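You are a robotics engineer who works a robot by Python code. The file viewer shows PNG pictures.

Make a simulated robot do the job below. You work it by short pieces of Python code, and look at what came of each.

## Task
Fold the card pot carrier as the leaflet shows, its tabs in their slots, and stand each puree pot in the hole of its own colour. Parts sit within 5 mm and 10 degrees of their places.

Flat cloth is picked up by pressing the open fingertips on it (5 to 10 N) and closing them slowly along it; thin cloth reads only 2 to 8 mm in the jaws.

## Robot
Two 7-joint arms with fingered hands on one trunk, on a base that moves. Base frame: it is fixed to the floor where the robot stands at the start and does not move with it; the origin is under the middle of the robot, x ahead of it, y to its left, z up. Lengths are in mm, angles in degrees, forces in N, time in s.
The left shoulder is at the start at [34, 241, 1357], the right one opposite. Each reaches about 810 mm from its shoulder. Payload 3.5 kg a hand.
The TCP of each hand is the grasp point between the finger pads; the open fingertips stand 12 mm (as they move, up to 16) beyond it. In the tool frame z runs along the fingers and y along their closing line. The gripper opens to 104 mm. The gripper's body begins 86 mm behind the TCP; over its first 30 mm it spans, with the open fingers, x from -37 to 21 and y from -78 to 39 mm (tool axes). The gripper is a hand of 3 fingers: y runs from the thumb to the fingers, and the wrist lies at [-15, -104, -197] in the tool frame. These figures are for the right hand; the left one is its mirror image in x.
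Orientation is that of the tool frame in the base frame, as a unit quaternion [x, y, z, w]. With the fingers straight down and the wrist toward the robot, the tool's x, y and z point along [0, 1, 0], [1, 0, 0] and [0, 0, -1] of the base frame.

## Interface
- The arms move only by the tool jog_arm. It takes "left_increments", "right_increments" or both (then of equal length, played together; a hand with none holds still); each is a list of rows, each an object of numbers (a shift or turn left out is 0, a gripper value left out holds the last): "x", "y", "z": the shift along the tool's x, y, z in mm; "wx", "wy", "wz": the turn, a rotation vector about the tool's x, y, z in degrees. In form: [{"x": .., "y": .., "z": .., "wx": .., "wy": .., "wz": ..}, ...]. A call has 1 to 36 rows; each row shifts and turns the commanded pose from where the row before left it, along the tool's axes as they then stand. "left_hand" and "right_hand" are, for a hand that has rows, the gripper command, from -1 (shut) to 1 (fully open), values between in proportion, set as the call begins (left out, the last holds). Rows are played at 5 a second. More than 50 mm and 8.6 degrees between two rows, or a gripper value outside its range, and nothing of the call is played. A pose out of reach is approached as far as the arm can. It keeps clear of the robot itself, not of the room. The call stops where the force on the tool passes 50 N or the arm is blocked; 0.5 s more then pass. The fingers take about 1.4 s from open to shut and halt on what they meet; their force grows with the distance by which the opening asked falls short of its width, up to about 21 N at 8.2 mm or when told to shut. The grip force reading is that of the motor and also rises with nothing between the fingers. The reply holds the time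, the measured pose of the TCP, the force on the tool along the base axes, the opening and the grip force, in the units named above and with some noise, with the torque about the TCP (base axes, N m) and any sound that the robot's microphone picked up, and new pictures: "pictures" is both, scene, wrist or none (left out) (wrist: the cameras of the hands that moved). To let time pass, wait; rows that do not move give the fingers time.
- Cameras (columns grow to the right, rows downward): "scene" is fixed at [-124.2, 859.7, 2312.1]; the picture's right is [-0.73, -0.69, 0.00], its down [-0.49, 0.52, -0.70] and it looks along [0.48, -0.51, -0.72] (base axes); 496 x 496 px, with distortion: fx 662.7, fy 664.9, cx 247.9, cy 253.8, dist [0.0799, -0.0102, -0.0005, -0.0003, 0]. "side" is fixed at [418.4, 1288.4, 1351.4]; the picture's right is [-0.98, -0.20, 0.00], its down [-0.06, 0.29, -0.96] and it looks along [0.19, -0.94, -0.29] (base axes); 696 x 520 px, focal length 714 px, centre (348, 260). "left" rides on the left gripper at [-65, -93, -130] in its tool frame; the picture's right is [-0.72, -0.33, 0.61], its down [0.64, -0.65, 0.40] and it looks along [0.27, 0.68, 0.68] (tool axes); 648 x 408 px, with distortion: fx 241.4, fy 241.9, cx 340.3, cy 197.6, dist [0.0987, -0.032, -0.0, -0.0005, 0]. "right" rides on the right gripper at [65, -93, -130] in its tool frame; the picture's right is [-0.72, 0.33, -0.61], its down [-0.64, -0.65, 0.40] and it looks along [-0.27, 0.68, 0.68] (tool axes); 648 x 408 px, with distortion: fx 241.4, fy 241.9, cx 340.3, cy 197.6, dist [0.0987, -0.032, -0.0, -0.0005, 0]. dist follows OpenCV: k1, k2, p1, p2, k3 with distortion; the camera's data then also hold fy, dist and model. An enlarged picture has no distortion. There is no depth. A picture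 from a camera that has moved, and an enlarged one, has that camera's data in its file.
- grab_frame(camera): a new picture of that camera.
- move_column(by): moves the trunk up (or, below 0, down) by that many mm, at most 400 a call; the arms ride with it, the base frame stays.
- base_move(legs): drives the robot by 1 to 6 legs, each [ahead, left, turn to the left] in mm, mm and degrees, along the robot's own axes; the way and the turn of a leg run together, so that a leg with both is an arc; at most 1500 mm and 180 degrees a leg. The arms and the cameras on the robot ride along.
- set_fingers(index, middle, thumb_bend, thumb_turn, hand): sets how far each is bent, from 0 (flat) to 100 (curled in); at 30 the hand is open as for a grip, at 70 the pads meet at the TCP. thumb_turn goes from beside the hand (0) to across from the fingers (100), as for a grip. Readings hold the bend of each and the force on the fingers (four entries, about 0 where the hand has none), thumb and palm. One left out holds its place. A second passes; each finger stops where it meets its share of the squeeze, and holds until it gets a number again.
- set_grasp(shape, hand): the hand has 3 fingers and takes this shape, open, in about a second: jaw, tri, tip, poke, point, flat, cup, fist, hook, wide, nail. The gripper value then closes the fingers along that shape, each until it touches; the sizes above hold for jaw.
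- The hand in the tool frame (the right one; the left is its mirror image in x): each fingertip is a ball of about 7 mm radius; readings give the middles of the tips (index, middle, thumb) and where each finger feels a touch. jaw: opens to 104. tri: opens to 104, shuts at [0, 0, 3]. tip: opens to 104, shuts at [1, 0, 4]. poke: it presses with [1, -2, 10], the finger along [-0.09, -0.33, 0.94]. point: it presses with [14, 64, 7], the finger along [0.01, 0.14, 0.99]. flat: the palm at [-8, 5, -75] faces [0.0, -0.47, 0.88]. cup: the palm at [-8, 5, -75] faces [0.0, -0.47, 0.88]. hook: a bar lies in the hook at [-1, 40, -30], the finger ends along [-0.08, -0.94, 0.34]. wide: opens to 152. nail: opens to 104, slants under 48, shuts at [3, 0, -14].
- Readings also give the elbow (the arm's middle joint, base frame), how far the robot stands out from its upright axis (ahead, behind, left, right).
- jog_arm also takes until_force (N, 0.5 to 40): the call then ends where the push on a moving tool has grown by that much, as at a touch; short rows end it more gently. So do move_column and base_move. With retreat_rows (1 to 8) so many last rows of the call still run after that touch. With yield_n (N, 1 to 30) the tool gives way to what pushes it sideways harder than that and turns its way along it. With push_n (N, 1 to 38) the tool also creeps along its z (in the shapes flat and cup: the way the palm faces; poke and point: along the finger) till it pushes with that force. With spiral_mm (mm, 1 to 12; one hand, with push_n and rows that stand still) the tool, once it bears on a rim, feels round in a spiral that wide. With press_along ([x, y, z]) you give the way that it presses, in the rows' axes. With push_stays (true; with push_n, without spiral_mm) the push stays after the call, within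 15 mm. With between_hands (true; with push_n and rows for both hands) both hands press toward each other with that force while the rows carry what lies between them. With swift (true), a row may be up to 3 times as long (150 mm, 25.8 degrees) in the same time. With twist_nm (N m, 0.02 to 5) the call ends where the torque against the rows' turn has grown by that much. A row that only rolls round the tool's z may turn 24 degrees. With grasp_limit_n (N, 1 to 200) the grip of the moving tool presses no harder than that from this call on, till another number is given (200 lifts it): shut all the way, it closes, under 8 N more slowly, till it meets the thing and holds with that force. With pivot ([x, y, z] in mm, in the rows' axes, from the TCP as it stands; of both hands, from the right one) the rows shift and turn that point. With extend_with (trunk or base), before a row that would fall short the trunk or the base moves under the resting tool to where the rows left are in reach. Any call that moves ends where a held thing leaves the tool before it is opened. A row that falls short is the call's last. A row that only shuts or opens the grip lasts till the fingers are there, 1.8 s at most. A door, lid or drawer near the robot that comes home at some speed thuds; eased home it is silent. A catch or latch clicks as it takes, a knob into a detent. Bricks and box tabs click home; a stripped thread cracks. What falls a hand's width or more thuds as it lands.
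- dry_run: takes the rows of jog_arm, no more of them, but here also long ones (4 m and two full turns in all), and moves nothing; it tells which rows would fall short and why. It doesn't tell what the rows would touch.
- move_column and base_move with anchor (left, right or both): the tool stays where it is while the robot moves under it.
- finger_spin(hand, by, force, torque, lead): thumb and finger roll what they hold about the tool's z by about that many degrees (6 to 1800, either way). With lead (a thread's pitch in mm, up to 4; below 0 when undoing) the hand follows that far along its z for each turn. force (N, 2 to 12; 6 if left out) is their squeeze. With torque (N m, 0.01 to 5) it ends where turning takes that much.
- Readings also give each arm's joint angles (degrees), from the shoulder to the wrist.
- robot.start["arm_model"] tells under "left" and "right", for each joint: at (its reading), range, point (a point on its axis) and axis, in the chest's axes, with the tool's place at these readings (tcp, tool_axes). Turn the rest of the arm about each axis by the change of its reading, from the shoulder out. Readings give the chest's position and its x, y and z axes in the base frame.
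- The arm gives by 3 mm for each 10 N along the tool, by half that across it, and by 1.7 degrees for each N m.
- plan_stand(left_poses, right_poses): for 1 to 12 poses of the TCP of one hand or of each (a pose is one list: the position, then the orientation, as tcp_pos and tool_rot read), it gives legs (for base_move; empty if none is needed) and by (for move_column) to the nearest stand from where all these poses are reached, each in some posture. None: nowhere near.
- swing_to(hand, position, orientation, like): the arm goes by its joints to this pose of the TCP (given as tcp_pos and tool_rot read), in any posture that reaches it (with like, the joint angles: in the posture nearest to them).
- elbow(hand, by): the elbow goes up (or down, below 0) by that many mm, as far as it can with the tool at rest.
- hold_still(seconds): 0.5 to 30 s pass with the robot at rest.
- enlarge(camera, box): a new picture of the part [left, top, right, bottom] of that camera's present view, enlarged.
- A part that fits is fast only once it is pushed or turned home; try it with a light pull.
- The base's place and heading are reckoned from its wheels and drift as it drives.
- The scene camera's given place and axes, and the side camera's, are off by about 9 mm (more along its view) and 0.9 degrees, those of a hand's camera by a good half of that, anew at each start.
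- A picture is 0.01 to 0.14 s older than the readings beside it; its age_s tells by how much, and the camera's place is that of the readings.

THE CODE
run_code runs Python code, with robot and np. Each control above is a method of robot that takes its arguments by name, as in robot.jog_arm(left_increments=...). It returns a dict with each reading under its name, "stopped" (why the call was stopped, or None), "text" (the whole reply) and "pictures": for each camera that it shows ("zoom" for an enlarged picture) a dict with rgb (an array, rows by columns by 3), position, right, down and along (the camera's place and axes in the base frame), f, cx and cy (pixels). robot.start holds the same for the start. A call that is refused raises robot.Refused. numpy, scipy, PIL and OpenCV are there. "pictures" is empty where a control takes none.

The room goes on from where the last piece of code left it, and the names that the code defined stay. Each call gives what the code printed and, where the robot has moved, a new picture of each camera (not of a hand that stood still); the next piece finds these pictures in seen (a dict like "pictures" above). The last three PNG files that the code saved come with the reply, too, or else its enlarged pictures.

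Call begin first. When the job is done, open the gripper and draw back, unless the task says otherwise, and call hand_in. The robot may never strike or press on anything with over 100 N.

Request:
begin()

```text
The code runs in /workdir/runs/start0.
time_s: 0.0
left_tcp_pos: [414.6, 492.4, 1109.6]
left_tool_rot: [0.707, 0.708, -0.001, 0.001]
left_force: [0.1, 0.5, 0.1]
left_wrist_torque: [0.0, -0.04, 0.02]
left_width: 103.6
left_finger_force: 0.1
left_shape: jaw
left_bend: [30.0, 30.0, 30.0, 97.0]
left_finger forces: [0.0, 0.0, 0.0, 0.0, 0.0, 0.0]
left_fingertips: [[-6.6, 57.8, 3.4], [11.3, 59.3, 3.7], [0.0, -58.3, 2.1]]
left_joint angles: [7.4, 45.4, 26.4, 108.0, 51.0, -89.5, -4.4]
left_elbow: [74.1, 465.1, 1159.6]
right_tcp_pos: [437.1, -317.9, 1077.4]
right_tool_rot: [0.707, 0.707, -0.001, 0.0]
right_force: [0.0, 0.3, 0.2]
right_wrist_torque: [-0.02, -0.01, 0.02]
right_width: 103.6
right_finger_force: 0.0
right_shape: jaw
right_bend: [30.0, 30.0, 30.0, 97.0]
right_finger forces: [0.1, 0.1, 0.0, 0.0, 0.0, 0.2]
right_fingertips: [[5.4, 57.2, 2.7], [-11.4, 58.7, 4.6], [-0.3, -58.8, 2.1]]
right_joint angles: [14.6, 40.3, -5.0, 123.9, 33.3, -90.0, 24.5]
right_elbow: [110.1, -433.5, 1135.9]
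trunk travel left (down, up): [-452.0, 302.0]
robot x, y, heading: [2.9, 2.6, 0.0]
stands out: [514.0, 240.0, 557.0, 509.0]
chest position: [15.1, -0.4, 1357.4]
chest axes: [[0.9993, 0.0, -0.0381], [0.0, 1.0, 0.0], [0.0381, 0.0, 0.9993]]
at 0 s; pictures: scene, right, left, side
```

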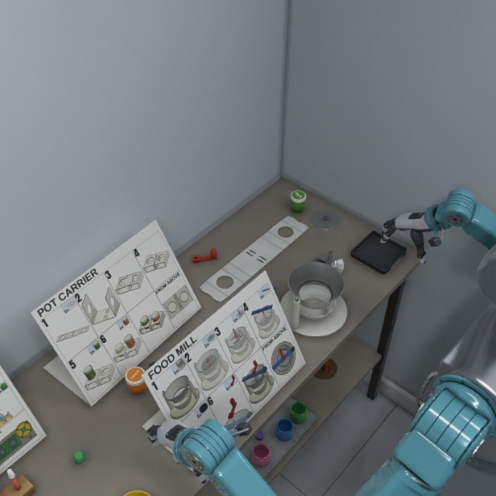

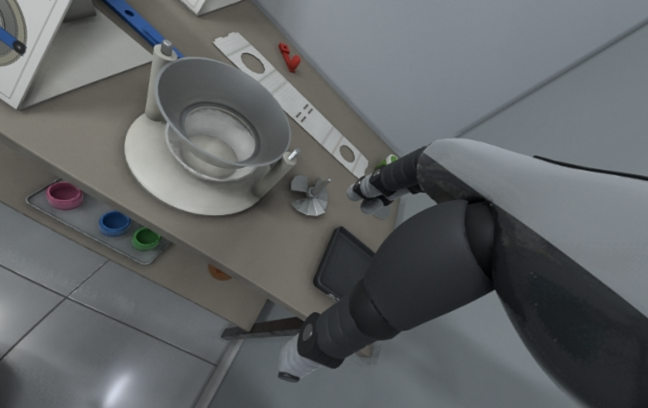

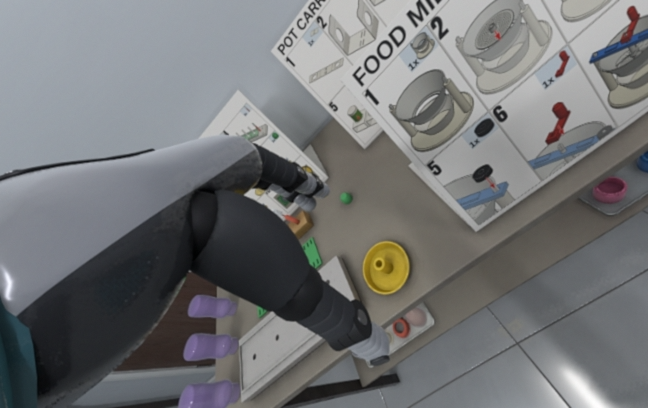

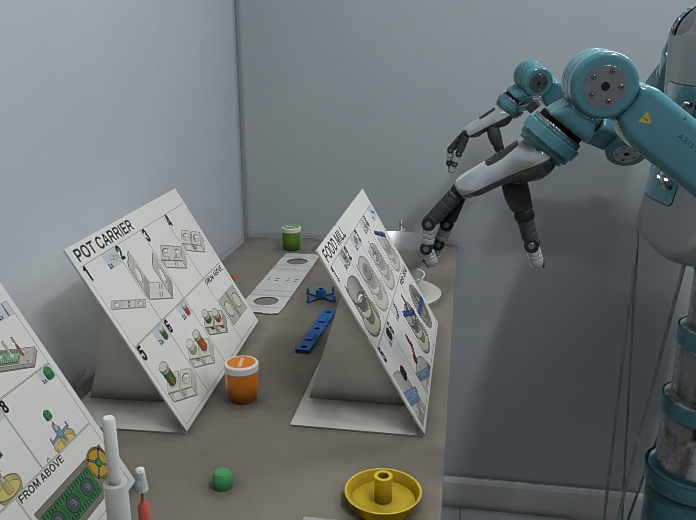

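```python
from PIL import Image
def save(p,name):
    Image.fromarray(np.asarray(p['rgb']).astype(np.uint8)).save(name)
r=robot.enlarge(camera='scene',box=[25,215,205,405]); save(r['pictures']['zoom'],'a.png'); print(r['text'])
r=robot.enlarge(camera='scene',box=[190,180,340,320]); save(r['pictures']['zoom'],'b.png')
r=robot.enlarge(camera='side',box=[55,180,275,440]); save(r['pictures']['zoom'],'c.png')
print(robot.start.keys()); print(robot.start['arm_model'])
```

```text
2.63 times; it has an f, cx and cy of its own
dict_keys(['stopped', 'text', 'time_s', 'left_tcp_pos', 'left_tool_rot', 'left_force', 'left_wrist_torque', 'left_width', 'left_finger_force', 'left_shape', 'left_bend', 'left_finger forces', 'left_fingertips', 'left_joint angles', 'left_elbow', 'right_tcp_pos', 'right_tool_rot', 'right_force', 'right_wrist_torque', 'right_width', 'right_finger_force', 'right_shape', 'right_bend', 'right_finger forces', 'right_fingertips', 'right_joint angles', 'right_elbow', 'trunk travel left (down, up)', 'robot x, y, heading', 'stands out', 'chest position', 'chest axes', 'pictures', 'arm_model'])
{'left': {'at': [7.37, 45.45, 26.39, 107.96, 51.0, -89.5, -4.4], 'range': [[-66.0, 170.0], [-23.0, 147.0], [-147.0, 147.0], [2.0, 144.0], [-164.0, 164.0], [-115.0, 115.0], [-172.0, 172.0]], 'point': [[20.0, 173.5, 0.0], [20.0, 240.5, 0.0], [28.1, 305.0, -63.0], [71.5, 464.4, -197.5], [150.9, 493.5, -157.3], [298.3, 508.1, -39.4], [333.0, 508.0, -82.0]], 'axis': [[0.0, -1.0, 0.0], [0.9917, 0.0, 0.1283], [-0.09, -0.7126, 0.6958], [0.5228, -0.6285, -0.576], [-0.7786, -0.077, -0.6227], [0.0593, -0.997, 0.0491], [-0.6315, 0.0006, 0.7754]], 'slides': [False, False, False, False, False, False, False], 'tcp': [410.1, 492.8, -232.5], 'tool_axes': [[0.0002, 1.0, -0.0006], [0.9993, -0.0002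, 0.0377], [0.0377, -0.0007, -0.9993]]}, 'right': {'at': [14.6, 40.31, -5.01, 123.85, 33.34, -89.97, 24.51], 'range': [[-66.0, 170.0], [-23.0, 147.0], [-147.0, 147.0], [2.0, 144.0], [-164.0, 164.0], [-115.0, 115.0], [-172.0, 172.0]], 'point': [[20.0, -173.5, 0.0], [20.0, -240.5, 0.0], [37.4, -299.1, -66.8], [106.1, -433.7, -216.9], [189.2, -411.1, -180.2], [322.7, -332.4, -71.5], [357.4, -332.4, -114.2]], 'axis': [[0.0, -1.0, 0.0], [-0.9677, 0.0, -0.2521], [0.1922, -0.6469, -0.7379], [-0.0779, -0.7596, 0.6457], [0.7054, 0.4157, 0.5742], [0.3222, -0.9095, 0.2627], [0.6317, -0.0001, -0.7752]], 'slides': [False, False, False, False, False, False, False], 'tcp': [434.6, -317.3, -264.7], 'tool_axes': [[-0.0006, 1.0, -0.0006], [0.9993, 0.0006, 0.038], [0.038, -0.0006, -0.9993]]}}
at 0 s; pictures: a.png, b.png, c.png
```

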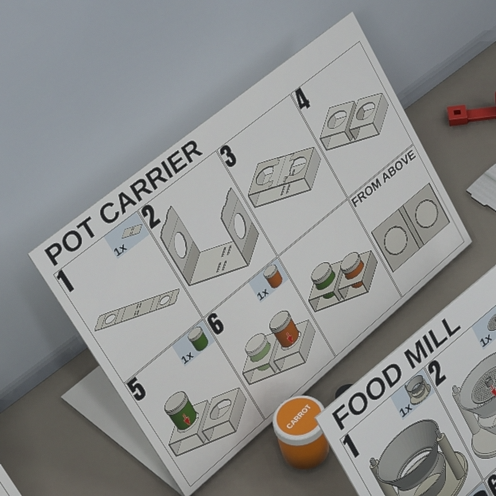

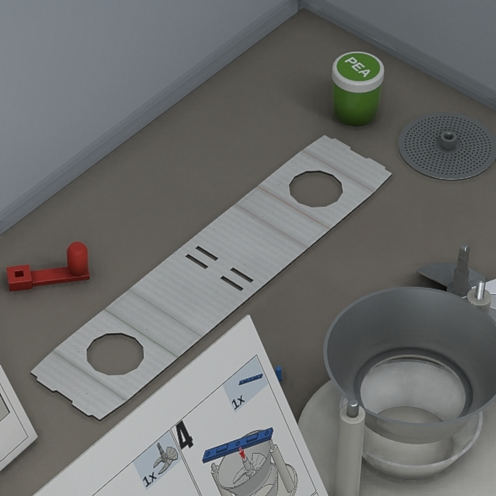

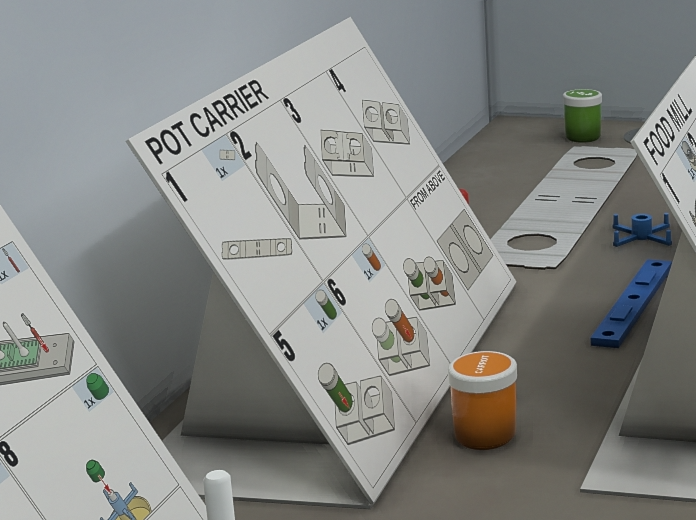

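```python
r=robot.enlarge(camera='scene',box=[70,260,150,340]); save(r['pictures']['zoom'],'a.png'); print(r['text'])
r=robot.enlarge(camera='scene',box=[115,240,195,330]); save(r['pictures']['zoom'],'b.png')
r=robot.enlarge(camera='scene',box=[75,305,170,395]); save(r['pictures']['zoom'],'c.png')
print({k:v for k,v in r['pictures']['zoom'].items() if k!='rgb'})
for c in robot.start['pictures']:
    print(c,{k:v for k,v in robot.start['pictures'][c].items() if k!='rgb'})
```

```text
6.24 times; it has an f, cx and cy of its own
{'position': array([-124.2,  859.7, 2312.1]), 'right': array([-0.7272, -0.6864,  0.    ]), 'down': array([-0.4918,  0.5211, -0.6975]), 'along': array([ 0.4788, -0.5073, -0.7165]), 'f': 3482.3, 'cx': 903.2, 'cy': -253.6, 'age_s': 0.072}
scene {'position': array([-124.2,  859.7, 2312.1]), 'right': array([-0.7272, -0.6864,  0.    ]), 'down': array([-0.4918,  0.5211, -0.6975]), 'along': array([ 0.4788, -0.5073, -0.7165]), 'f': 662.7, 'cx': 247.9, 'cy': 253.8, 'fy': 664.9, 'dist': array([ 0.0799, -0.0102, -0.0005, -0.0003,  0.    ]), 'model': 'radial', 'age_s': 0.072}
right {'position': array([ 344.6, -252.9, 1207.7]), 'right': array([ 0.3262, -0.7184,  0.6143]), 'down': array([-0.6528, -0.6413, -0.4033]), 'along': array([ 0.6837, -0.2695, -0.6782]), 'f': 241.4, 'cx': 340.3, 'cy': 197.6, 'fy': 241.9, 'dist': array([ 0.0987, -0.032 , -0.    , -0.0005,  0.    ]), 'model': 'radial', 'age_s': 0.045}
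left {'position': array([ 321.1,  429.1, 1240.2]), 'right': array([-0.3254, -0.7192, -0.6138]), 'down': array([-0.6525,  0.6407, -0.4048]), 'along': array([ 0.6843,  0.2688, -0.6778]), 'f': 241.4, 'cx': 340.3, 'cy': 197.6, 'fy': 241.9, 'dist': array([ 0.0987, -0.032 , -0.    , -0.0005,  0.    ]), 'model': 'radial', 'age_s': 0.038}
side {'position': array([ 418.4, 1288.4, 1351.4]), 'right': array([-0.9791, -0.2033,  0.    ]), 'down': array([-0.0593,  0.2856, -0.9565]), 'along': array([ 0.1944, -0.9365, -0.2917]), 'f': 714.3, 'cx': 348.0, 'cy': 260.0, 'age_s': 0.044}
at 0 s; pictures: a.png, b.png, c.png
```

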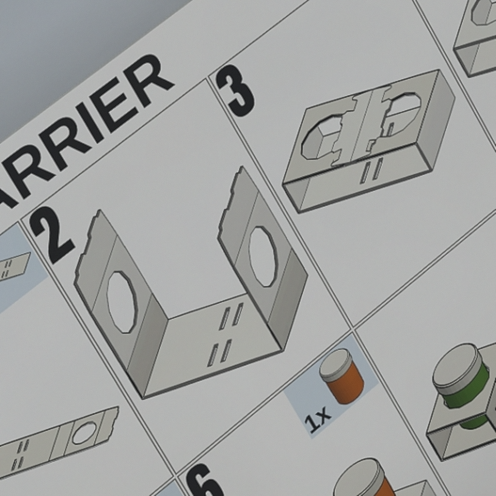

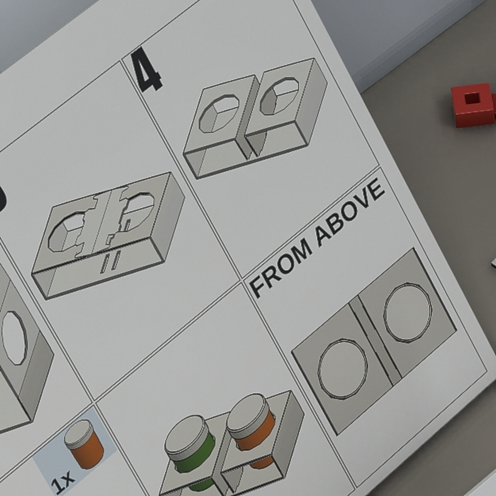

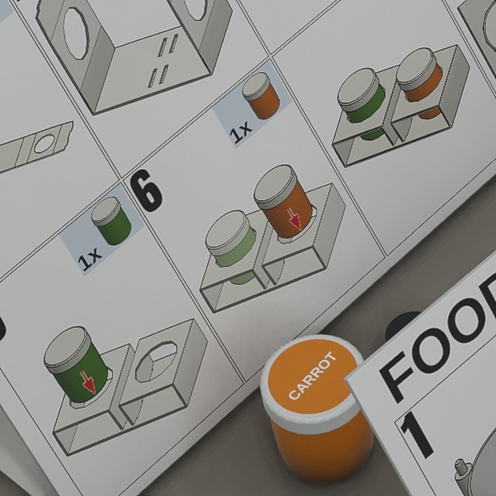

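```python
import cv2
from scipy.spatial.transform import Rotation as Rot
from scipy.optimize import least_squares
np.set_printoptions(precision=1,suppress=True,linewidth=160)
def Kof(p):
    return np.array([[p['f'],0,p['cx']],[0,p.get('fy',p['f']),p['cy']],[0,0,1.]])
def ray(p,u,v):
    d=p.get('dist',None)
    if d is not None:
        n=cv2.undistortPointsIter(np.array([[[u,v]]],float),Kof(p),np.array(d,float),None,None,(3,100,1e-9))[0,0]
    else:
        n=np.array([(u-p['cx'])/p['f'],(v-p['cy'])/p.get('fy',p['f'])])
    r=n[0]*np.array(p['right'])+n[1]*np.array(p['down'])+np.array(p['along'])
    return np.array(p['position'],float),r/np.linalg.norm(r)
def onz(p,u,v,z):
    o,r=ray(p,u,v); return o+r*(z-o[2])/r[2]
def proj(p,X):
    X=np.atleast_2d(np.array(X,float))-np.array(p['position'])
    c=np.stack([X@np.array(p['right']),X@np.array(p['down']),X@np.array(p['along'])],1)
    d=p.get('dist',None)
    uv,_=cv2.projectPoints(c,np.zeros(3),np.zeros(3),Kof(p),np.array(d,float) if d is not None else np.zeros(5))
    return uv[:,0]
def tri(obs):
    A=np.zeros((3,3));b=np.zeros(3);rs=[]
    for p,u,v in obs:
        o,r=ray(p,u,v);M=np.eye(3)-np.outer(r,r);A+=M;b+=M@o;rs.append((o,M))
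    X=np.linalg.solve(A,b)
    return X,[round(float(np.linalg.norm(M@(X-o))),1) for o,M in rs]
def zoom(cam,box,name=None):
    p=robot.enlarge(camera=cam,box=[int(x) for x in box])['pictures']['zoom']
    if name: save(p,name)
    return p
zs=zoom('scene',[195,205,315,325],'a.png')
zd=zoom('side',[235,215,355,335],'b.png')
zr=zoom('right',[200,20,400,200],'c.png')
```

```text
at 0 s; pictures: a.png, b.png, c.png
```

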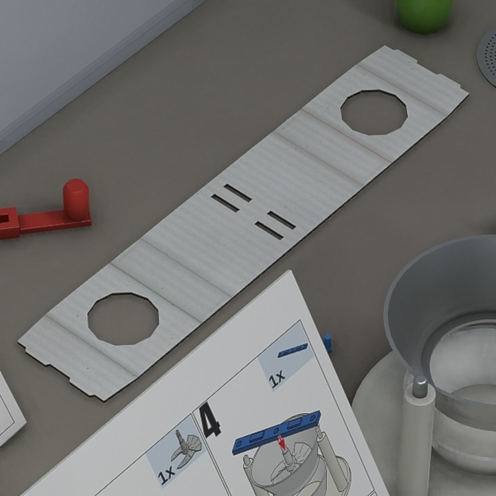

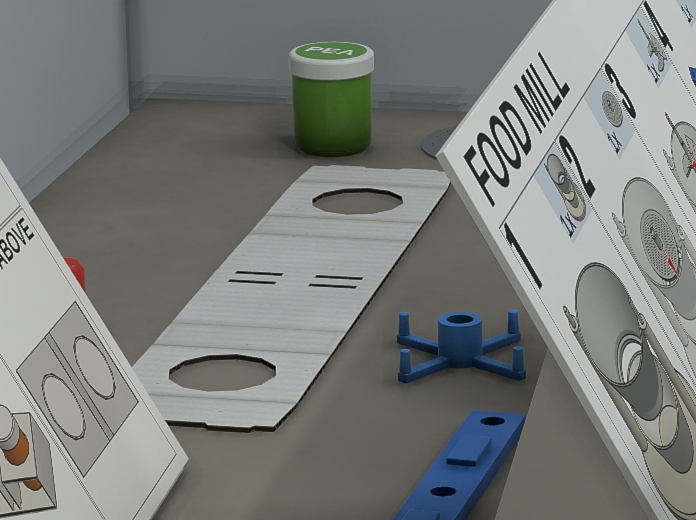

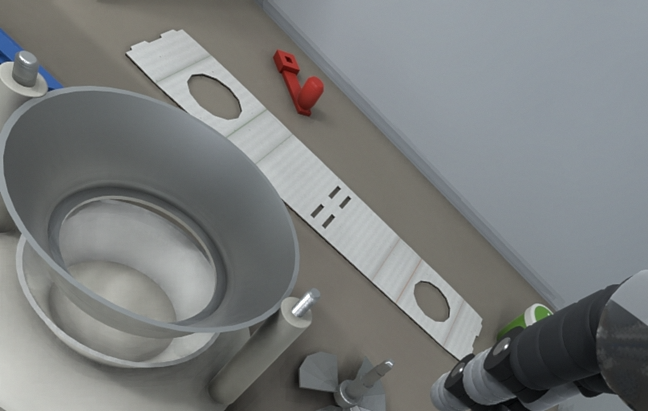

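```python
print(tri([(zs,123,319),(zd,222,372),(zr,214,96)]))
print(tri([(zs,374,112),(zd,358,201),(zr,431,301)]))
print(tri([(zs,253,211),(zd,296,279),(zr,332,206)]))
print(tri([(zs,123,319),(zd,222,372)]))
print(tri([(zs,374,112),(zd,358,201)]))
print(tri([(zs,253,211),(zd,296,279)]))
S=robot.start['pictures']
print('pea',tri([(S['scene'],298,195.5),(S['side'],292,224)]))
print('carrot',tri([(S['scene'],135,374),(S['side'],241,362)]))
```

```text
(array([863.1, -66.7, 821.5]), [18.7, 15.3, 3.9])
(array([ 876.8, -364.4,  817. ]), [19.3, 16.6, 3.9])
(array([ 870.5, -216.2,  819.5]), [19.1, 15.4, 4.6])
(array([861.3, -65.1, 820.8]), [17.0, 17.0])
(array([ 874. , -359. ,  818.4]), [17.8, 17.8])
(array([ 867.8, -212.2,  819.8]), [17.1, 17.1])
pea (array([ 914.6, -462.2,  886.6]), [19.1, 19.1])
carrot (array([764.7, 353.8, 882.3]), [14.4, 14.4])
at 0 s; pictures: none, as the robot has not moved
```

```python
def ortho(p,x0,x1,y0,y1,z,s=1.0,grid=50):
    # image: up = +x, left = +y
    xs=np.arange(x1,x0,-1/s); ys=np.arange(y1,y0,-1/s)
    X,Y=np.meshgrid(xs,ys,indexing='ij')
    P=np.stack([X.ravel(),Y.ravel(),np.full(X.size,float(z))],1)
    D=P-np.array(p['position'])
    c=np.stack([D@np.array(p['right']),D@np.array(p['down']),D@np.array(p['along'])],1)
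    n=c[:,:2]/np.maximum(c[:,2:],1e-3)
    d=p.get('dist',None)
    r2=(n**2).sum(1)
    if d is not None:
        k1,k2,p1,p2,k3=d
        f=1+k1*r2+k2*r2**2+k3*r2**3
        xd=n[:,0]*f+2*p1*n[:,0]*n[:,1]+p2*(r2+2*n[:,0]**2)
        yd=n[:,1]*f+p1*(r2+2*n[:,1]**2)+2*p2*n[:,0]*n[:,1]
        n=np.stack([xd,yd],1)
    u=n[:,0]*p['f']+p['cx']; v=n[:,1]*p.get('fy',p['f'])+p['cy']
    bad=(c[:,2]<1)|((r2>3.2)&(d is not None))
    u[bad]=-10
    im=cv2.remap(np.ascontiguousarray(p['rgb']).astype(np.uint8),u.reshape(X.shape).astype(np.float32),v.reshape(X.shape).astype(np.float32),cv2.INTER_CUBIC)
    if grid:
        ov=im.copy()
        for gx in np.arange(np.ceil(x0/grid)*grid,x1,grid):
            r_=int(round((x1-gx)*s)); cv2.line(ov,(0,r_),(im.shape[1],r_),(255,255,0),1); cv2.putText(im,str(int(gx)),(2,r_-2),0,0.4,(255,0,0),1); cv2.putText(ov,str(int(gx)),(2,r_-2),0,0.4,(255,0,0),1)
        for gy in np.arange(np.ceil(y0/grid)*grid,y1,grid):
            c_=int(round((y1-gy)*s)); cv2.line(ov,(c_,0),(c_,im.shape[0]),(255,255,0),1); cv2.putText(im,str(int(gy)),(c_+2,12),0,0.4,(255,0,0),1); cv2.putText(ov,str(int(gy)),(c_+2,12),0,0.4,(255,0,0),1)
        im=cv2.addWeighted(im,0.75,ov,0.25,0)
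    return im
def sv(im,name): Image.fromarray(im).save(name)
sv(ortho(S['scene'],250,1150,-700,700,820,0.8,100),'a.png')
sv(ortho(S['right'],250,1150,-700,700,820,0.8,100),'b.png')
sv(ortho(zs,740,1000,-480,40,820,2,20),'c.png')
```

```text
at 0 s; pictures: a.png, b.png, c.png
```

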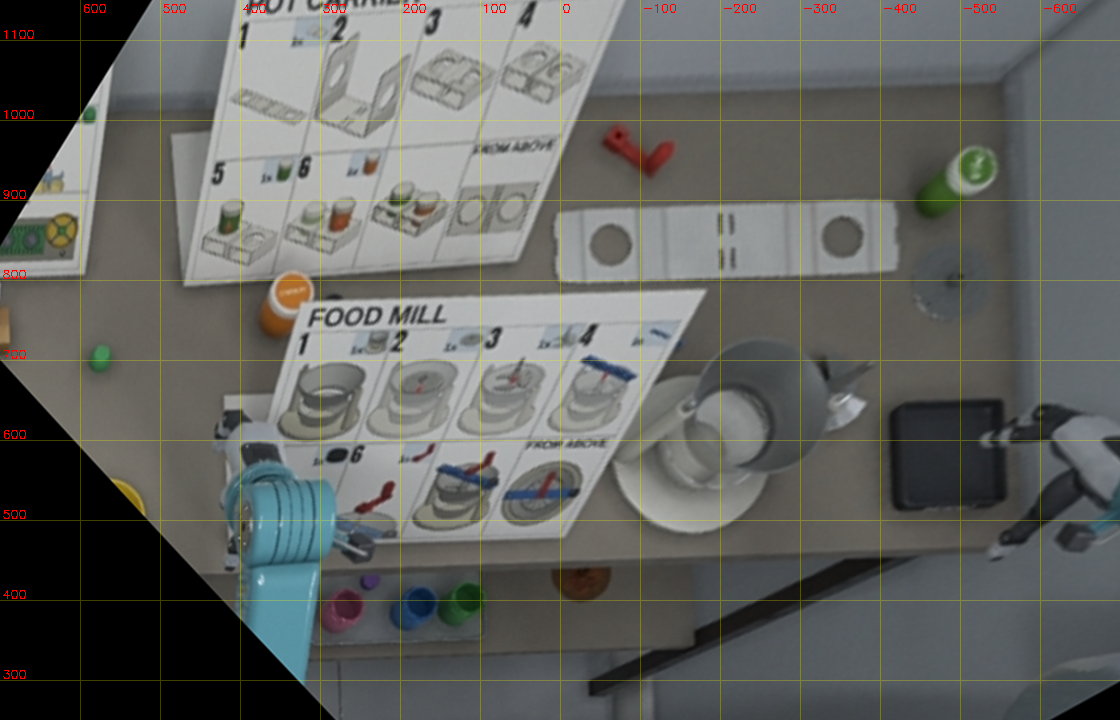

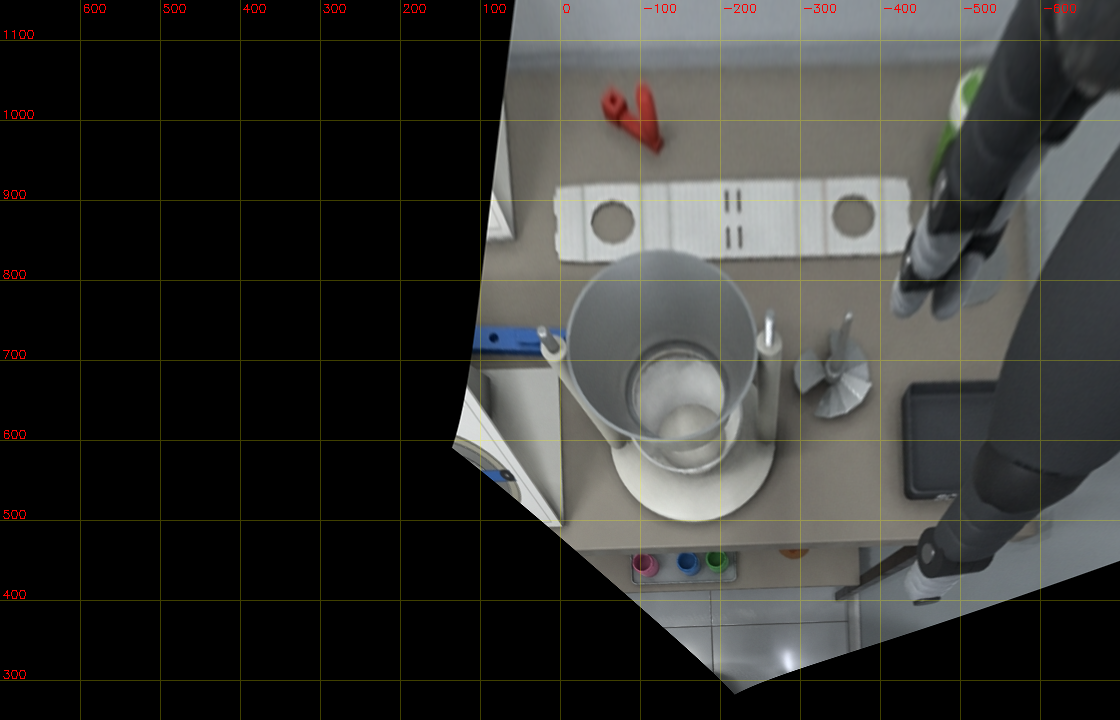

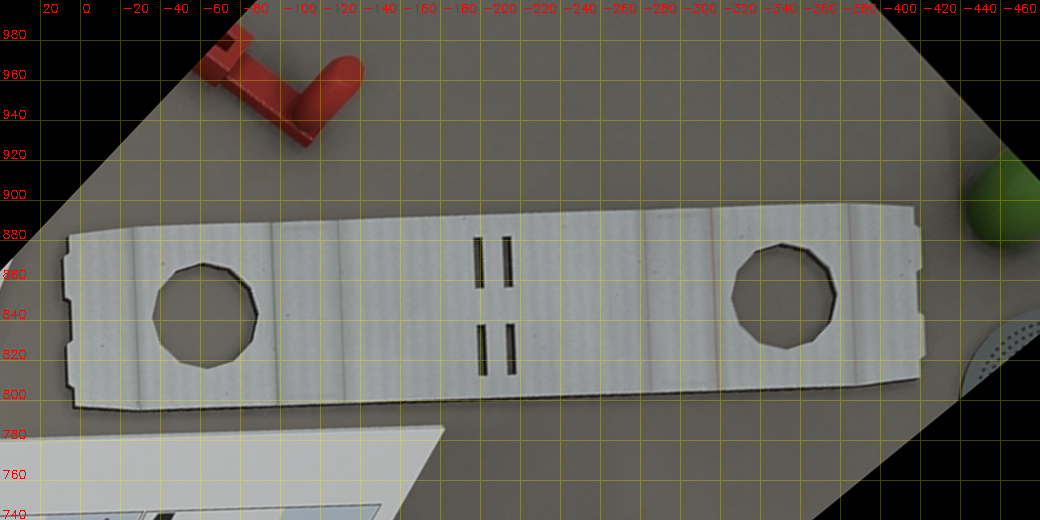

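```python
print('corner',tri([(S['scene'],281,178),(S['side'],245,238)]))
print('mill leaflet TR',tri([(S['scene'],265,270),(S['side'],362,189)]))
print('mill leaflet TL',tri([(S['scene'],142,374),(S['side'],316,250)]))
print('mill leaflet BR',tri([(S['scene'],306,364),(S['side'],438,322)]))
print('pot leaflet TR',tri([(S['scene'],156,220),(S['side'],175,189)]))
print('pot leaflet TL',tri([(S['scene'],31,313),(S['side'],64,250)]))
print('pot leaflet BR',tri([(S['scene'],201,307),(S['side'],258,321)]))
print('pot leaflet BL',tri([(S['scene'],91,405),(S['side'],186,431)]))
print('mill post R',tri([(S['scene'],331,252),(S['right'],296,153)]))
print('mill post L',tri([(S['scene'],297,297),(S['right'],167,43)]))
qd=[0.7071,0.7071,0,0]
for L,R in [([[870,-215,830]+qd],[[870,-400,830]+qd]),([[870,-60,830]+qd],[[870,-215,830]+qd]),([[870,-60,830]+qd,[870,-215,830]+qd],[[870,-215,830]+qd,[870,-400,830]+qd])]:
    try:
        r=robot.plan_stand(left_poses=L,right_poses=R); print(r['text'])
    except Exception as e: print(e)
zoom('scene',[330,250,496,496],'a.png');zoom('side',[420,0,696,520],'b.png');
```

```text
corner (array([1079.5, -563.6,  810.6]), [23.2, 23.2])
mill leaflet TR (array([ 646. ,   -4.2, 1081.6]), [15.9, 15.9])
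mill leaflet TL (array([ 630.3,  414.3, 1083.6]), [14.1, 14.1])
mill leaflet BR (array([492.8,  -7.2, 824.8]), [18.7, 18.7])
pot leaflet TR (array([ 988. ,   65.6, 1081.3]), [15.7, 15.7])
pot leaflet TL (array([ 950.7,  485.8, 1085.6]), [13.5, 13.5])
pot leaflet BR (array([840.1,  53.3, 824. ]), [15.6, 15.6])
pot leaflet BL (array([806.2, 471. , 827.8]), [13.4, 13.4])
mill post R (array([ 608. , -261.9,  959.4]), [4.2, 4.2])
mill post L (array([583.4, -77.6, 958.7]), [8.8, 8.8])
legs: [[225.0, -300.0, 0.0]]
by: -300.0
legs: [[225.0, -150.0, 0.0]]
by: -300.0
legs: [[225.0, -225.0, 0.0]]
by: -300.0
at 0 s; pictures: scene, side, a.png, b.png
```

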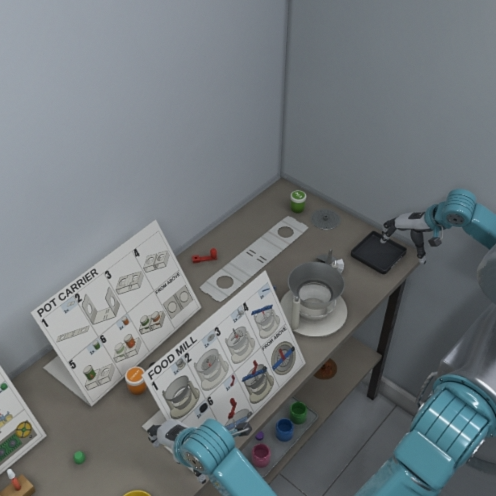

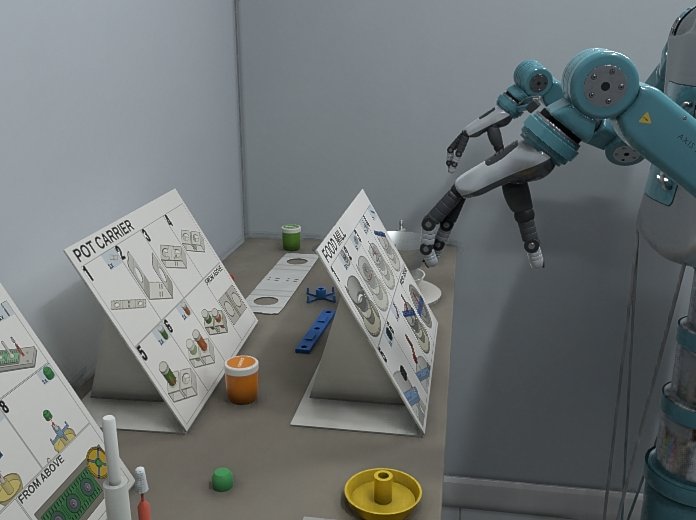

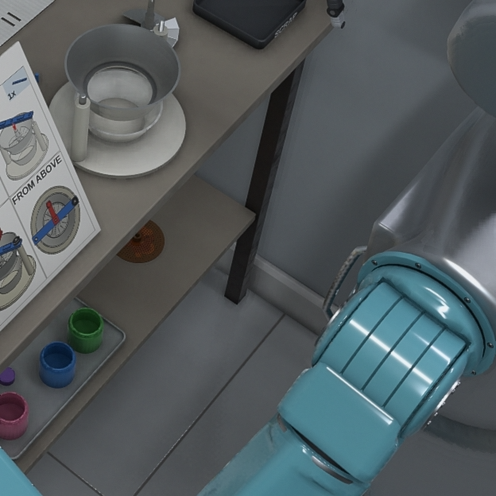

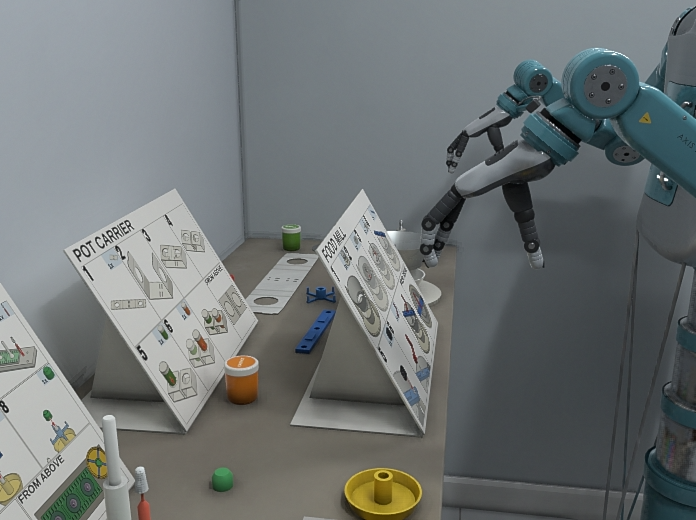

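```python
z=zoom('scene',[330,250,496,496])
print('baseboard',onz(z,290,318,0),onz(z,325,338,0),'leg',onz(z,238,303,0))
def st(r):
    for k in ['stopped','time_s','left_tcp_pos','left_tool_rot','left_force','left_width','left_joint angles','left_elbow','right_tcp_pos','right_tool_rot','right_force','right_width','right_joint angles','right_elbow','trunk travel left (down, up)','robot x, y, heading','stands out','chest position','chest axes']:
        if k in r: print(k,r[k])
r=robot.move_column(by=-80); print(r['text'])
```

```text
baseboard [ 407.2 -574.2    0. ] [ 333.1 -583.7    0. ] leg [ 500.7 -532.2    0. ]
time_s: 1.5
left_tcp_pos: [415.3, 492.9, 1031.2]
left_tool_rot: [0.707, 0.708, -0.001, 0.0]
left_force: [-0.3, 0.2, -0.7]
left_wrist_torque: [0.02, 0.01, -0.02]
left_width: 103.6
left_finger_force: 0.1
left_shape: jaw
left_bend: [30.0, 30.0, 30.0, 97.0]
left_finger forces: [0.0, 0.1, 0.1, 0.0, 0.1, 0.0]
left_fingertips: [[-6.6, 57.8, 3.4], [11.3, 59.3, 3.7], [0.0, -58.3, 2.1]]
left_joint angles: [1.4, 51.6, 27.6, 110.3, 56.6, -84.0, 0.1]
left_elbow: [66.1, 485.5, 1096.8]
right_tcp_pos: [438.1, -317.8, 997.5]
right_tool_rot: [0.707, 0.707, -0.001, 0.0]
right_force: [0.2, -0.2, 0.6]
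right_wrist_torque: [0.01, 0.01, -0.01]
right_width: 103.6
right_finger_force: 0.0
right_shape: jaw
right_bend: [30.0, 30.0, 30.0, 97.0]
right_finger forces: [0.1, 0.0, 0.0, 0.0, 0.0, 0.0]
right_fingertips: [[5.4, 57.2, 2.7], [-11.4, 58.7, 4.6], [-0.3, -58.8, 2.1]]
right_joint angles: [14.3, 44.4, -5.5, 126.9, 35.2, -88.4, 28.3]
right_elbow: [110.9, -448.7, 1067.2]
trunk travel left (down, up): [-372.0, 382.0]
robot x, y, heading: [2.9, 2.6, 0.0]
stands out: [513.0, 240.0, 570.0, 526.0]
chest position: [27.3, -0.9, 1278.9]
chest axes: [[0.9971, 0.0, -0.0761], [0.0, 1.0, 0.0], [0.0761, 0.0, 0.9971]]
at 2 s; pictures: scene, right, left, side, 017_zoom.png
```

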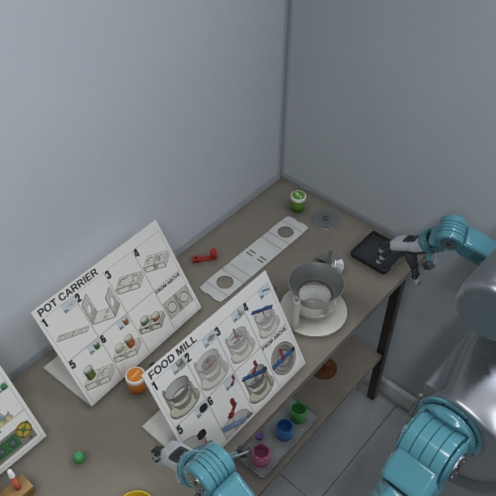

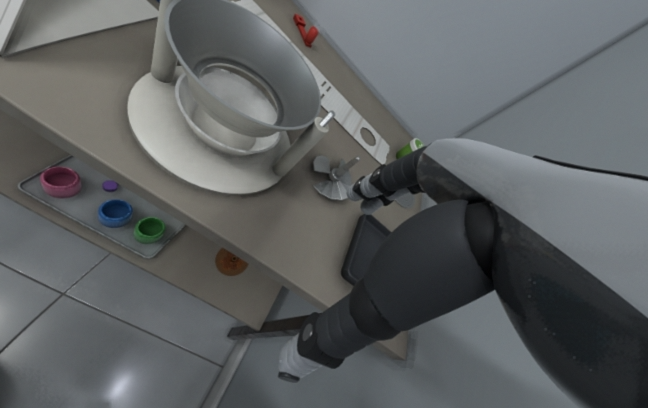

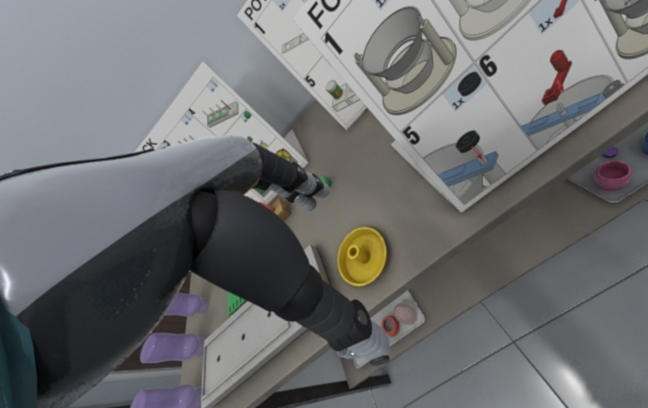

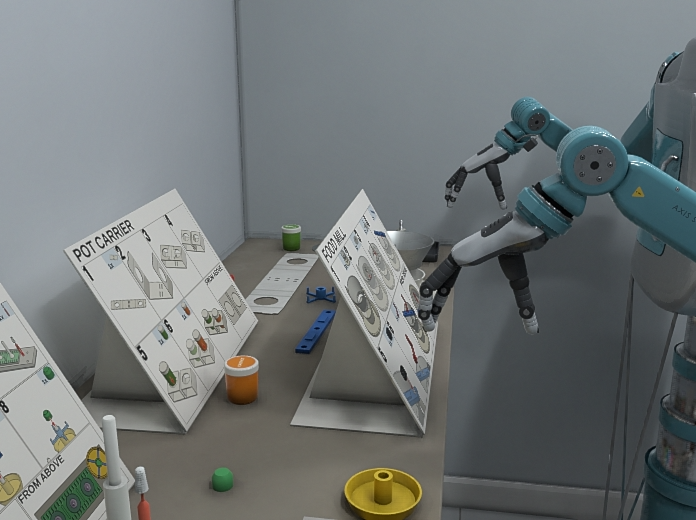

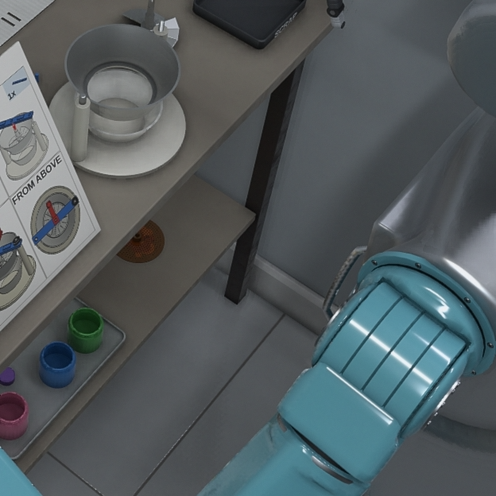

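```python
AM=robot.start['arm_model']
last=dict(r)
def upd(r):
    global last
    for k,v in r.items():
        if k!='pictures': last[k]=v
    return r
def pose(h):
    return np.array(last[h+'_tcp_pos'],float),Rot.from_quat(last[h+'_tool_rot']).as_matrix()
def chest():
    return np.array(last['chest position'],float),np.array(last['chest axes'],float).T
def rodr(a,t):
    K=np.array([[0,-a[2],a[1]],[a[2],0,-a[0]],[-a[1],a[0],0]]); return np.eye(3)+np.sin(t)*K+(1-np.cos(t))*K@K
_M={}
for h in AM:
    m=AM[h]; ax=np.array(m['axis'],float); ax/=np.linalg.norm(ax,axis=1)[:,None]
    _M[h]=(np.array(m['at']),np.array(m['point'],float),ax,np.array(m['tcp'],float),Rot.from_matrix(np.array(m['tool_axes']).T).as_matrix(),np.array(m['range'],float))
def fk(h,q,ch=None):
    at,P,A,tcp,TR,rg=_M[h]
    cp,cR=ch if ch is not None else chest()
    R=cR.copy(); t=cp.copy(); pts=[];axs=[]
    for i in range(7):
        pts.append(R@P[i]+t); axs.append(R@A[i])
        Ri=rodr(A[i],np.radians(q[i]-at[i]))
        t=t+R@(P[i]-Ri@P[i]); R=R@Ri
    return R@tcp+t,R@TR,np.array(pts),np.array(axs)
for h in ['left','right']:
    p,R,pts,_=fk(h,last[h+'_joint angles']); print(h,p,last[h+'_tcp_pos'],pts[3],last[h+'_elbow'],np.degrees(Rot.from_matrix(R.T@pose(h)[1]).magnitude()))
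    print([round(np.linalg.norm(pts[a]-pts[b]),1) for a,b in [(1,3),(3,5),(5,6)]], R.T@(pts[5]-p), R.T@(pts[6]-p))
R0=np.array([[0,1,0],[1,0,0],[0,0,-1.]]).T
def Rx(a): return Rot.from_euler('x',a,degrees=True).as_matrix()
def Ry(a): return Rot.from_euler('y',a,degrees=True).as_matrix()
def Rz(a): return Rot.from_euler('z',a,degrees=True).as_matrix()
def ori(yaw=0,pitch=0,roll=0):
    # pitch>0: fingers point forward; roll>0: fingers point to +y; yaw>0: turn left
    return Rz(yaw)@Rx(roll)@Ry(-pitch)@R0
def rows_between(p0,Ra,p1,Rb,n):
    rv=Rot.from_matrix(Ra.T@Rb).as_rotvec()/n; dp=(p1-p0)/n; R=Ra.copy(); out=[]
    for i in range(n):
        d=R.T@dp; w=np.degrees(rv)
        out.append(dict(x=float(d[0]),y=float(d[1]),z=float(d[2]),wx=float(w[0]),wy=float(w[1]),wz=float(w[2])))
        R=R@Rot.from_rotvec(rv).as_matrix()
    return out
def nrows(p0,Ra,p1,Rb,step,ast):
    return max(1,int(np.ceil(max(np.linalg.norm(p1-p0)/step,np.degrees(Rot.from_matrix(Ra.T@Rb).magnitude())/ast))))
def path_rows(h,wps,step=25,ast=5):
    p0,Ra=pose(h); rows=[]
    for p1,Rb in wps:
        p1=p0 if p1 is None else np.array(p1,float); Rb=Ra if Rb is None else Rb
        rows+=rows_between(p0,Ra,p1,Rb,nrows(p0,Ra,p1,Rb,step,ast)); p0,Ra=p1,Rb
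    return rows
def brief(h):
    print(h[0].upper(),'t',last['time_s'],'p',last[h+'_tcp_pos'],'F',last[h+'_force'],'w',last[h+'_width'],'ff',last[h+'_finger_force'],'el',last[h+'_elbow'],'q',last[h+'_joint angles'],'STOP:'+str(last['stopped']) if last['stopped'] else '')
def extra(r):
    ks=set(r.keys())
    for l in r['text'].split('\n'):
        k=l.split(':')[0]
        if k not in robot.start or k=='stopped': print('  >>',l)
def go(h,wps,step=25,ast=5,grip=None,quiet=False,**kw):
    rows=path_rows(h,wps,step,ast)
    for i in range(0,len(rows),36):
        a={h+'_increments':rows[i:i+36]}
        if grip is not None: a[h+'_hand']=grip
        r=upd(robot.jog_arm(**a,**kw)); extra(r)
        if r['stopped']: break
    if not quiet: brief(h)
    return r
def dry(h,wps):
    r=robot.dry_run(**{h+'_increments':path_rows(h,wps,2000,170)}); print(r['text']); return r
rr=dry('left',[([380,400,1150],ori(-60))])
print(rr.keys())
```

```text
left [ 414.6  492.5 1030.9] [415.3, 492.9, 1031.2] [  63.5  484.2 1099.4] [66.1, 485.5, 1096.8] 0.15289235408494684
[np.float64(303.0), np.float64(279.9), np.float64(54.9)] [  15.2 -104.4 -197.2] [  15.1  -71.4 -153.3]
right [ 437.6 -318.2  997.7] [438.1, -317.8, 997.5] [ 112.9 -450.5 1068.2] [110.9, -448.7, 1067.2] 0.09885793507018724
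[np.float64(303.0), np.float64(279.9), np.float64(55.0)] [ -15.1 -104.5 -197.3] [ -15.1  -71.4 -153.3]
every row is in reach
left fingertips at the last pose, as now bent (base frame): [[403.0, 347.0, 1146.0], [418.0, 354.0, 1145.0], [350.0, 451.0, 1147.0]]
dict_keys(['stopped', 'text', 'every row is in reach', 'left fingertips at the last pose, as now bent (base frame)', 'pictures'])
at 2 s; pictures: scene, side
```

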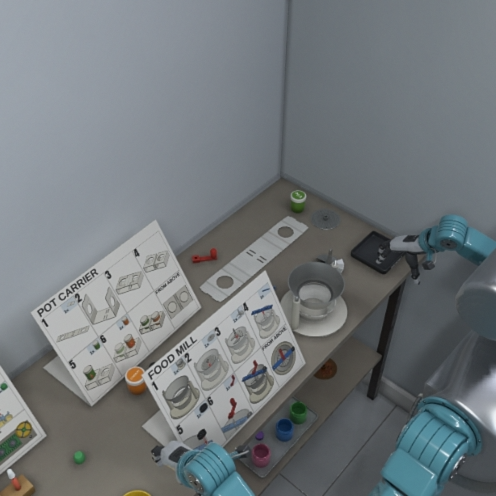

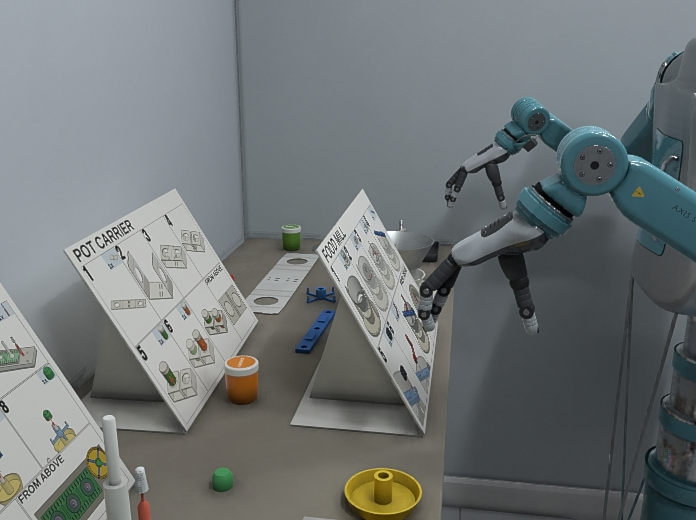

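```python
upd(robot.move_column(by=80))
go('left',[([380,380,1160],ori(-60))])
```

```text
>> left joints allow a turn about the tool's z of: [150.0, -110.0]
L t 6.0 p [379.2, 379.6, 1159.2] F [0.4, 0.1, -0.5] w 103.6 ff 0.0 el [91.0, 509.6, 1229.7] q [15.6, 62.2, 9.1, 108.2, 94.3, -91.7, -39.6]
at 6 s; pictures: scene, right, left, side
```

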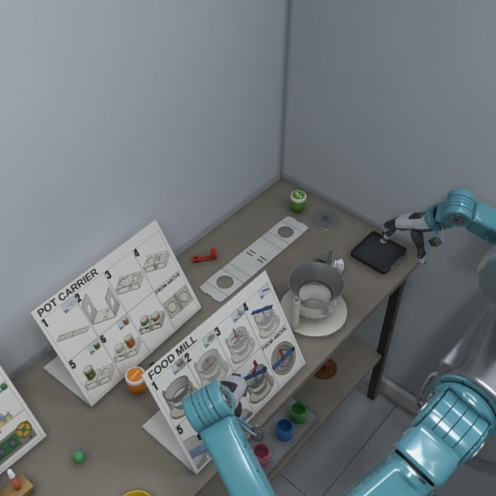

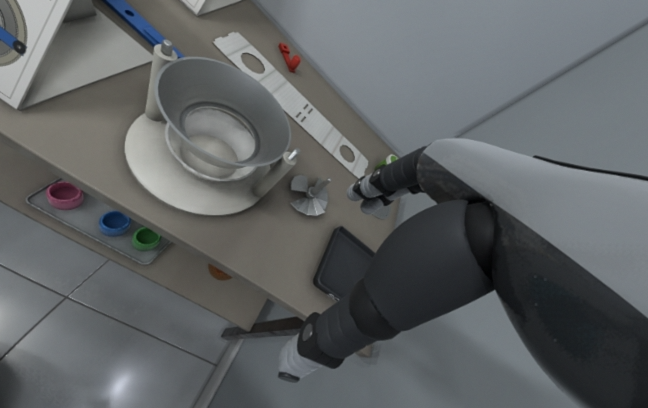

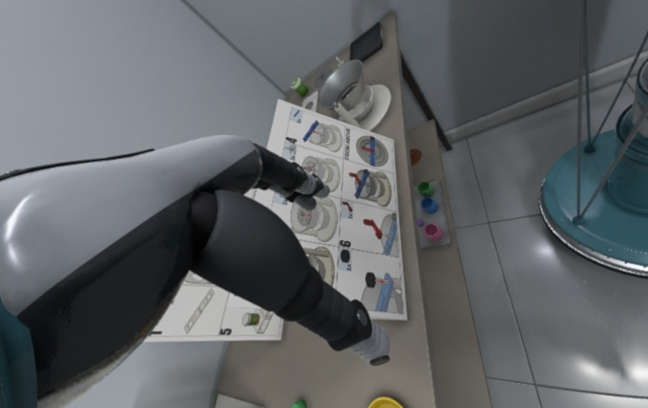

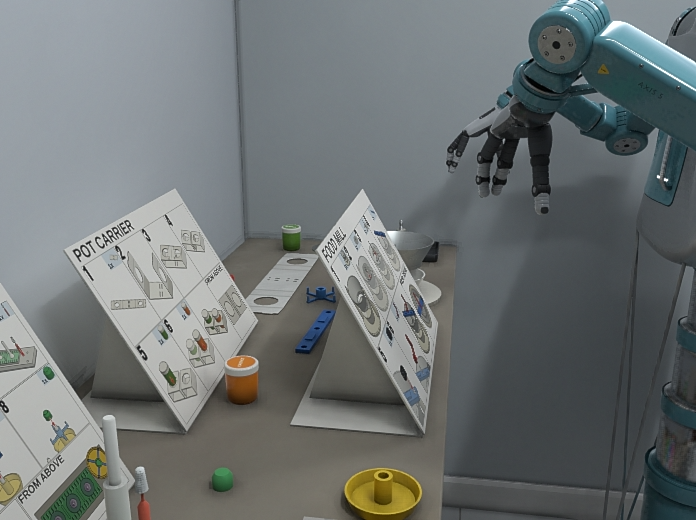

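```python
L=seen['left'];Rr=seen['right'];Sc=seen['scene'];Sd=seen['side']
print('shelf cup green',tri([(L,426,187),(Rr,146,237)]), 'pink',tri([(L,434,231),(Rr,64,192)]))
print('shelf corner',tri([(L,435,119),(Sc,382,355)]))
print('table corner',tri([(L,394,12),(Sd,457,246)]), onz(L,394,12,820), onz(L,425,320,820))
print('leg foot',onz(L,450,149,0),onz(Rr,223,335,0))
print('baseboard',onz(L,470,137,0),onz(L,560,108,0),onz(L,620,80,0))
for zz in [150,200,250]: print('rod feet',zz,onz(L,577,219,zz),onz(L,590,151,zz),'base front',onz(L,542,195,zz))
# rod top from side view: intersect with planes y=+-100
for uv in [(637,232),(605,515),(632,330),(618,515)]:
    o,rr_=ray(Sd,*uv); print(uv,[o+rr_*(yy-o[1])/rr_[1] for yy in (100,-100)])
zoom('left',[380,40,648,300],'a.png');
```

```text
shelf cup green (array([ 579.7, -124.5,  356.5]), [2.3, 2.3]) pink (array([570.,  77., 354.]), [0.8, 0.8])
shelf corner (array([ 519.5, -540.2,  286.6]), [8.4, 8.4])
table corner (array([ 503.1, -624.7,  809. ]), [8.2, 8.2]) [ 489.6 -588.   820. ] [458.9 407.6 820. ]
leg foot [ 538.6 -548.7    0. ] [ 524.4 -542.     0. ]
baseboard [ 428.1 -584.4    0. ] [  56.5 -570.1    0. ] [-144.4 -607.6    0. ]
rod feet 150 [158.2  29.5 150. ] [  57.6 -220.4  150. ] base front [223.4 -82.6 150. ]
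rod feet 200 [163.5  47.  200. ] [  67.3 -191.9  200. ] base front [225.8 -60.2 200. ]
rod feet 250 [168.7  64.4 250. ] [  76.9 -163.5  250. ] base front [228.1 -37.8 250. ]
(637, 232) [array([ 188.3,  100. , 1058.1]), array([ 149.6, -100. , 1008.7])]
(605, 515) [array([184. , 100. , 522.4]), array([ 144.5, -100. ,  382.9])]
(632, 330) [array([177.3, 100. , 888.4]), array([ 136.8, -100. ,  810.5])]
(618, 515) [array([161.7, 100. , 525.8]), array([ 118.5, -100. ,  386.8])]
at 6 s; pictures: a.png
```

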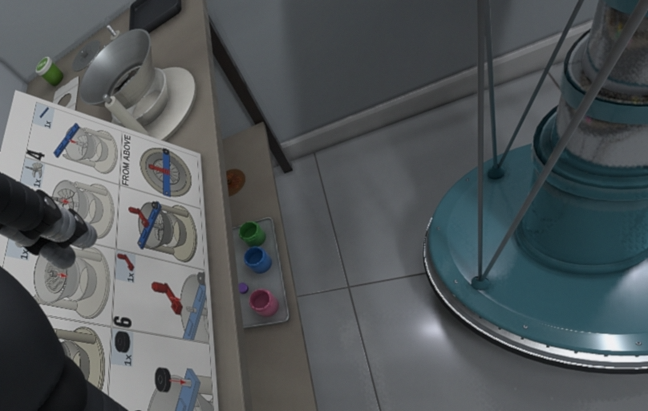

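```python
go('left',[([420,170,1230],ori(-20,25))])
go('right',[([520,-170,1130],ori(0,30))])
r=upd(robot.elbow(hand='right',by=-150)); extra(r); brief('right'); print(last['stands out'])
```

```text
>> left hand out of reach, approached as far as the arm can: row 10 (row 10: joint 4 at its end (1 is at the shoulder); short by 22.0 mm and 5.0 degrees)
  >> left joints allow a turn about the tool's z of: [230.0, 0.0]
L t 8.4 p [417.8, 191.9, 1225.1] F [-0.2, 0.2, 0.0] w 103.6 ff 0.0 el [163.5, 446.7, 1174.1] q [29.5, 44.3, -12.2, 143.9, 44.5, -84.4, 28.5] 
  >> right joints allow a turn about the tool's z of: [70.0, -270.0]
R t 10.5 p [518.5, -169.8, 1128.2] F [-0.5, -0.4, -0.4] w 103.8 ff 0.1 el [158.0, -353.4, 1104.5] q [23.0, 24.6, -29.8, 124.5, -6.3, -73.6, 39.2] 
  >> right hand out of reach, approached as far as the arm can: row 1
R t 11.6 p [518.6, -169.7, 1128.4] F [0.7, -0.5, -1.0] w 103.8 ff 0.0 el [128.4, -261.6, 1071.3] q [14.9, 5.4, -14.8, 124.4, -9.0, -70.5, 16.0] 
[582.0, 240.0, 521.0, 318.0]
at 12 s; pictures: scene, right, left, side
```

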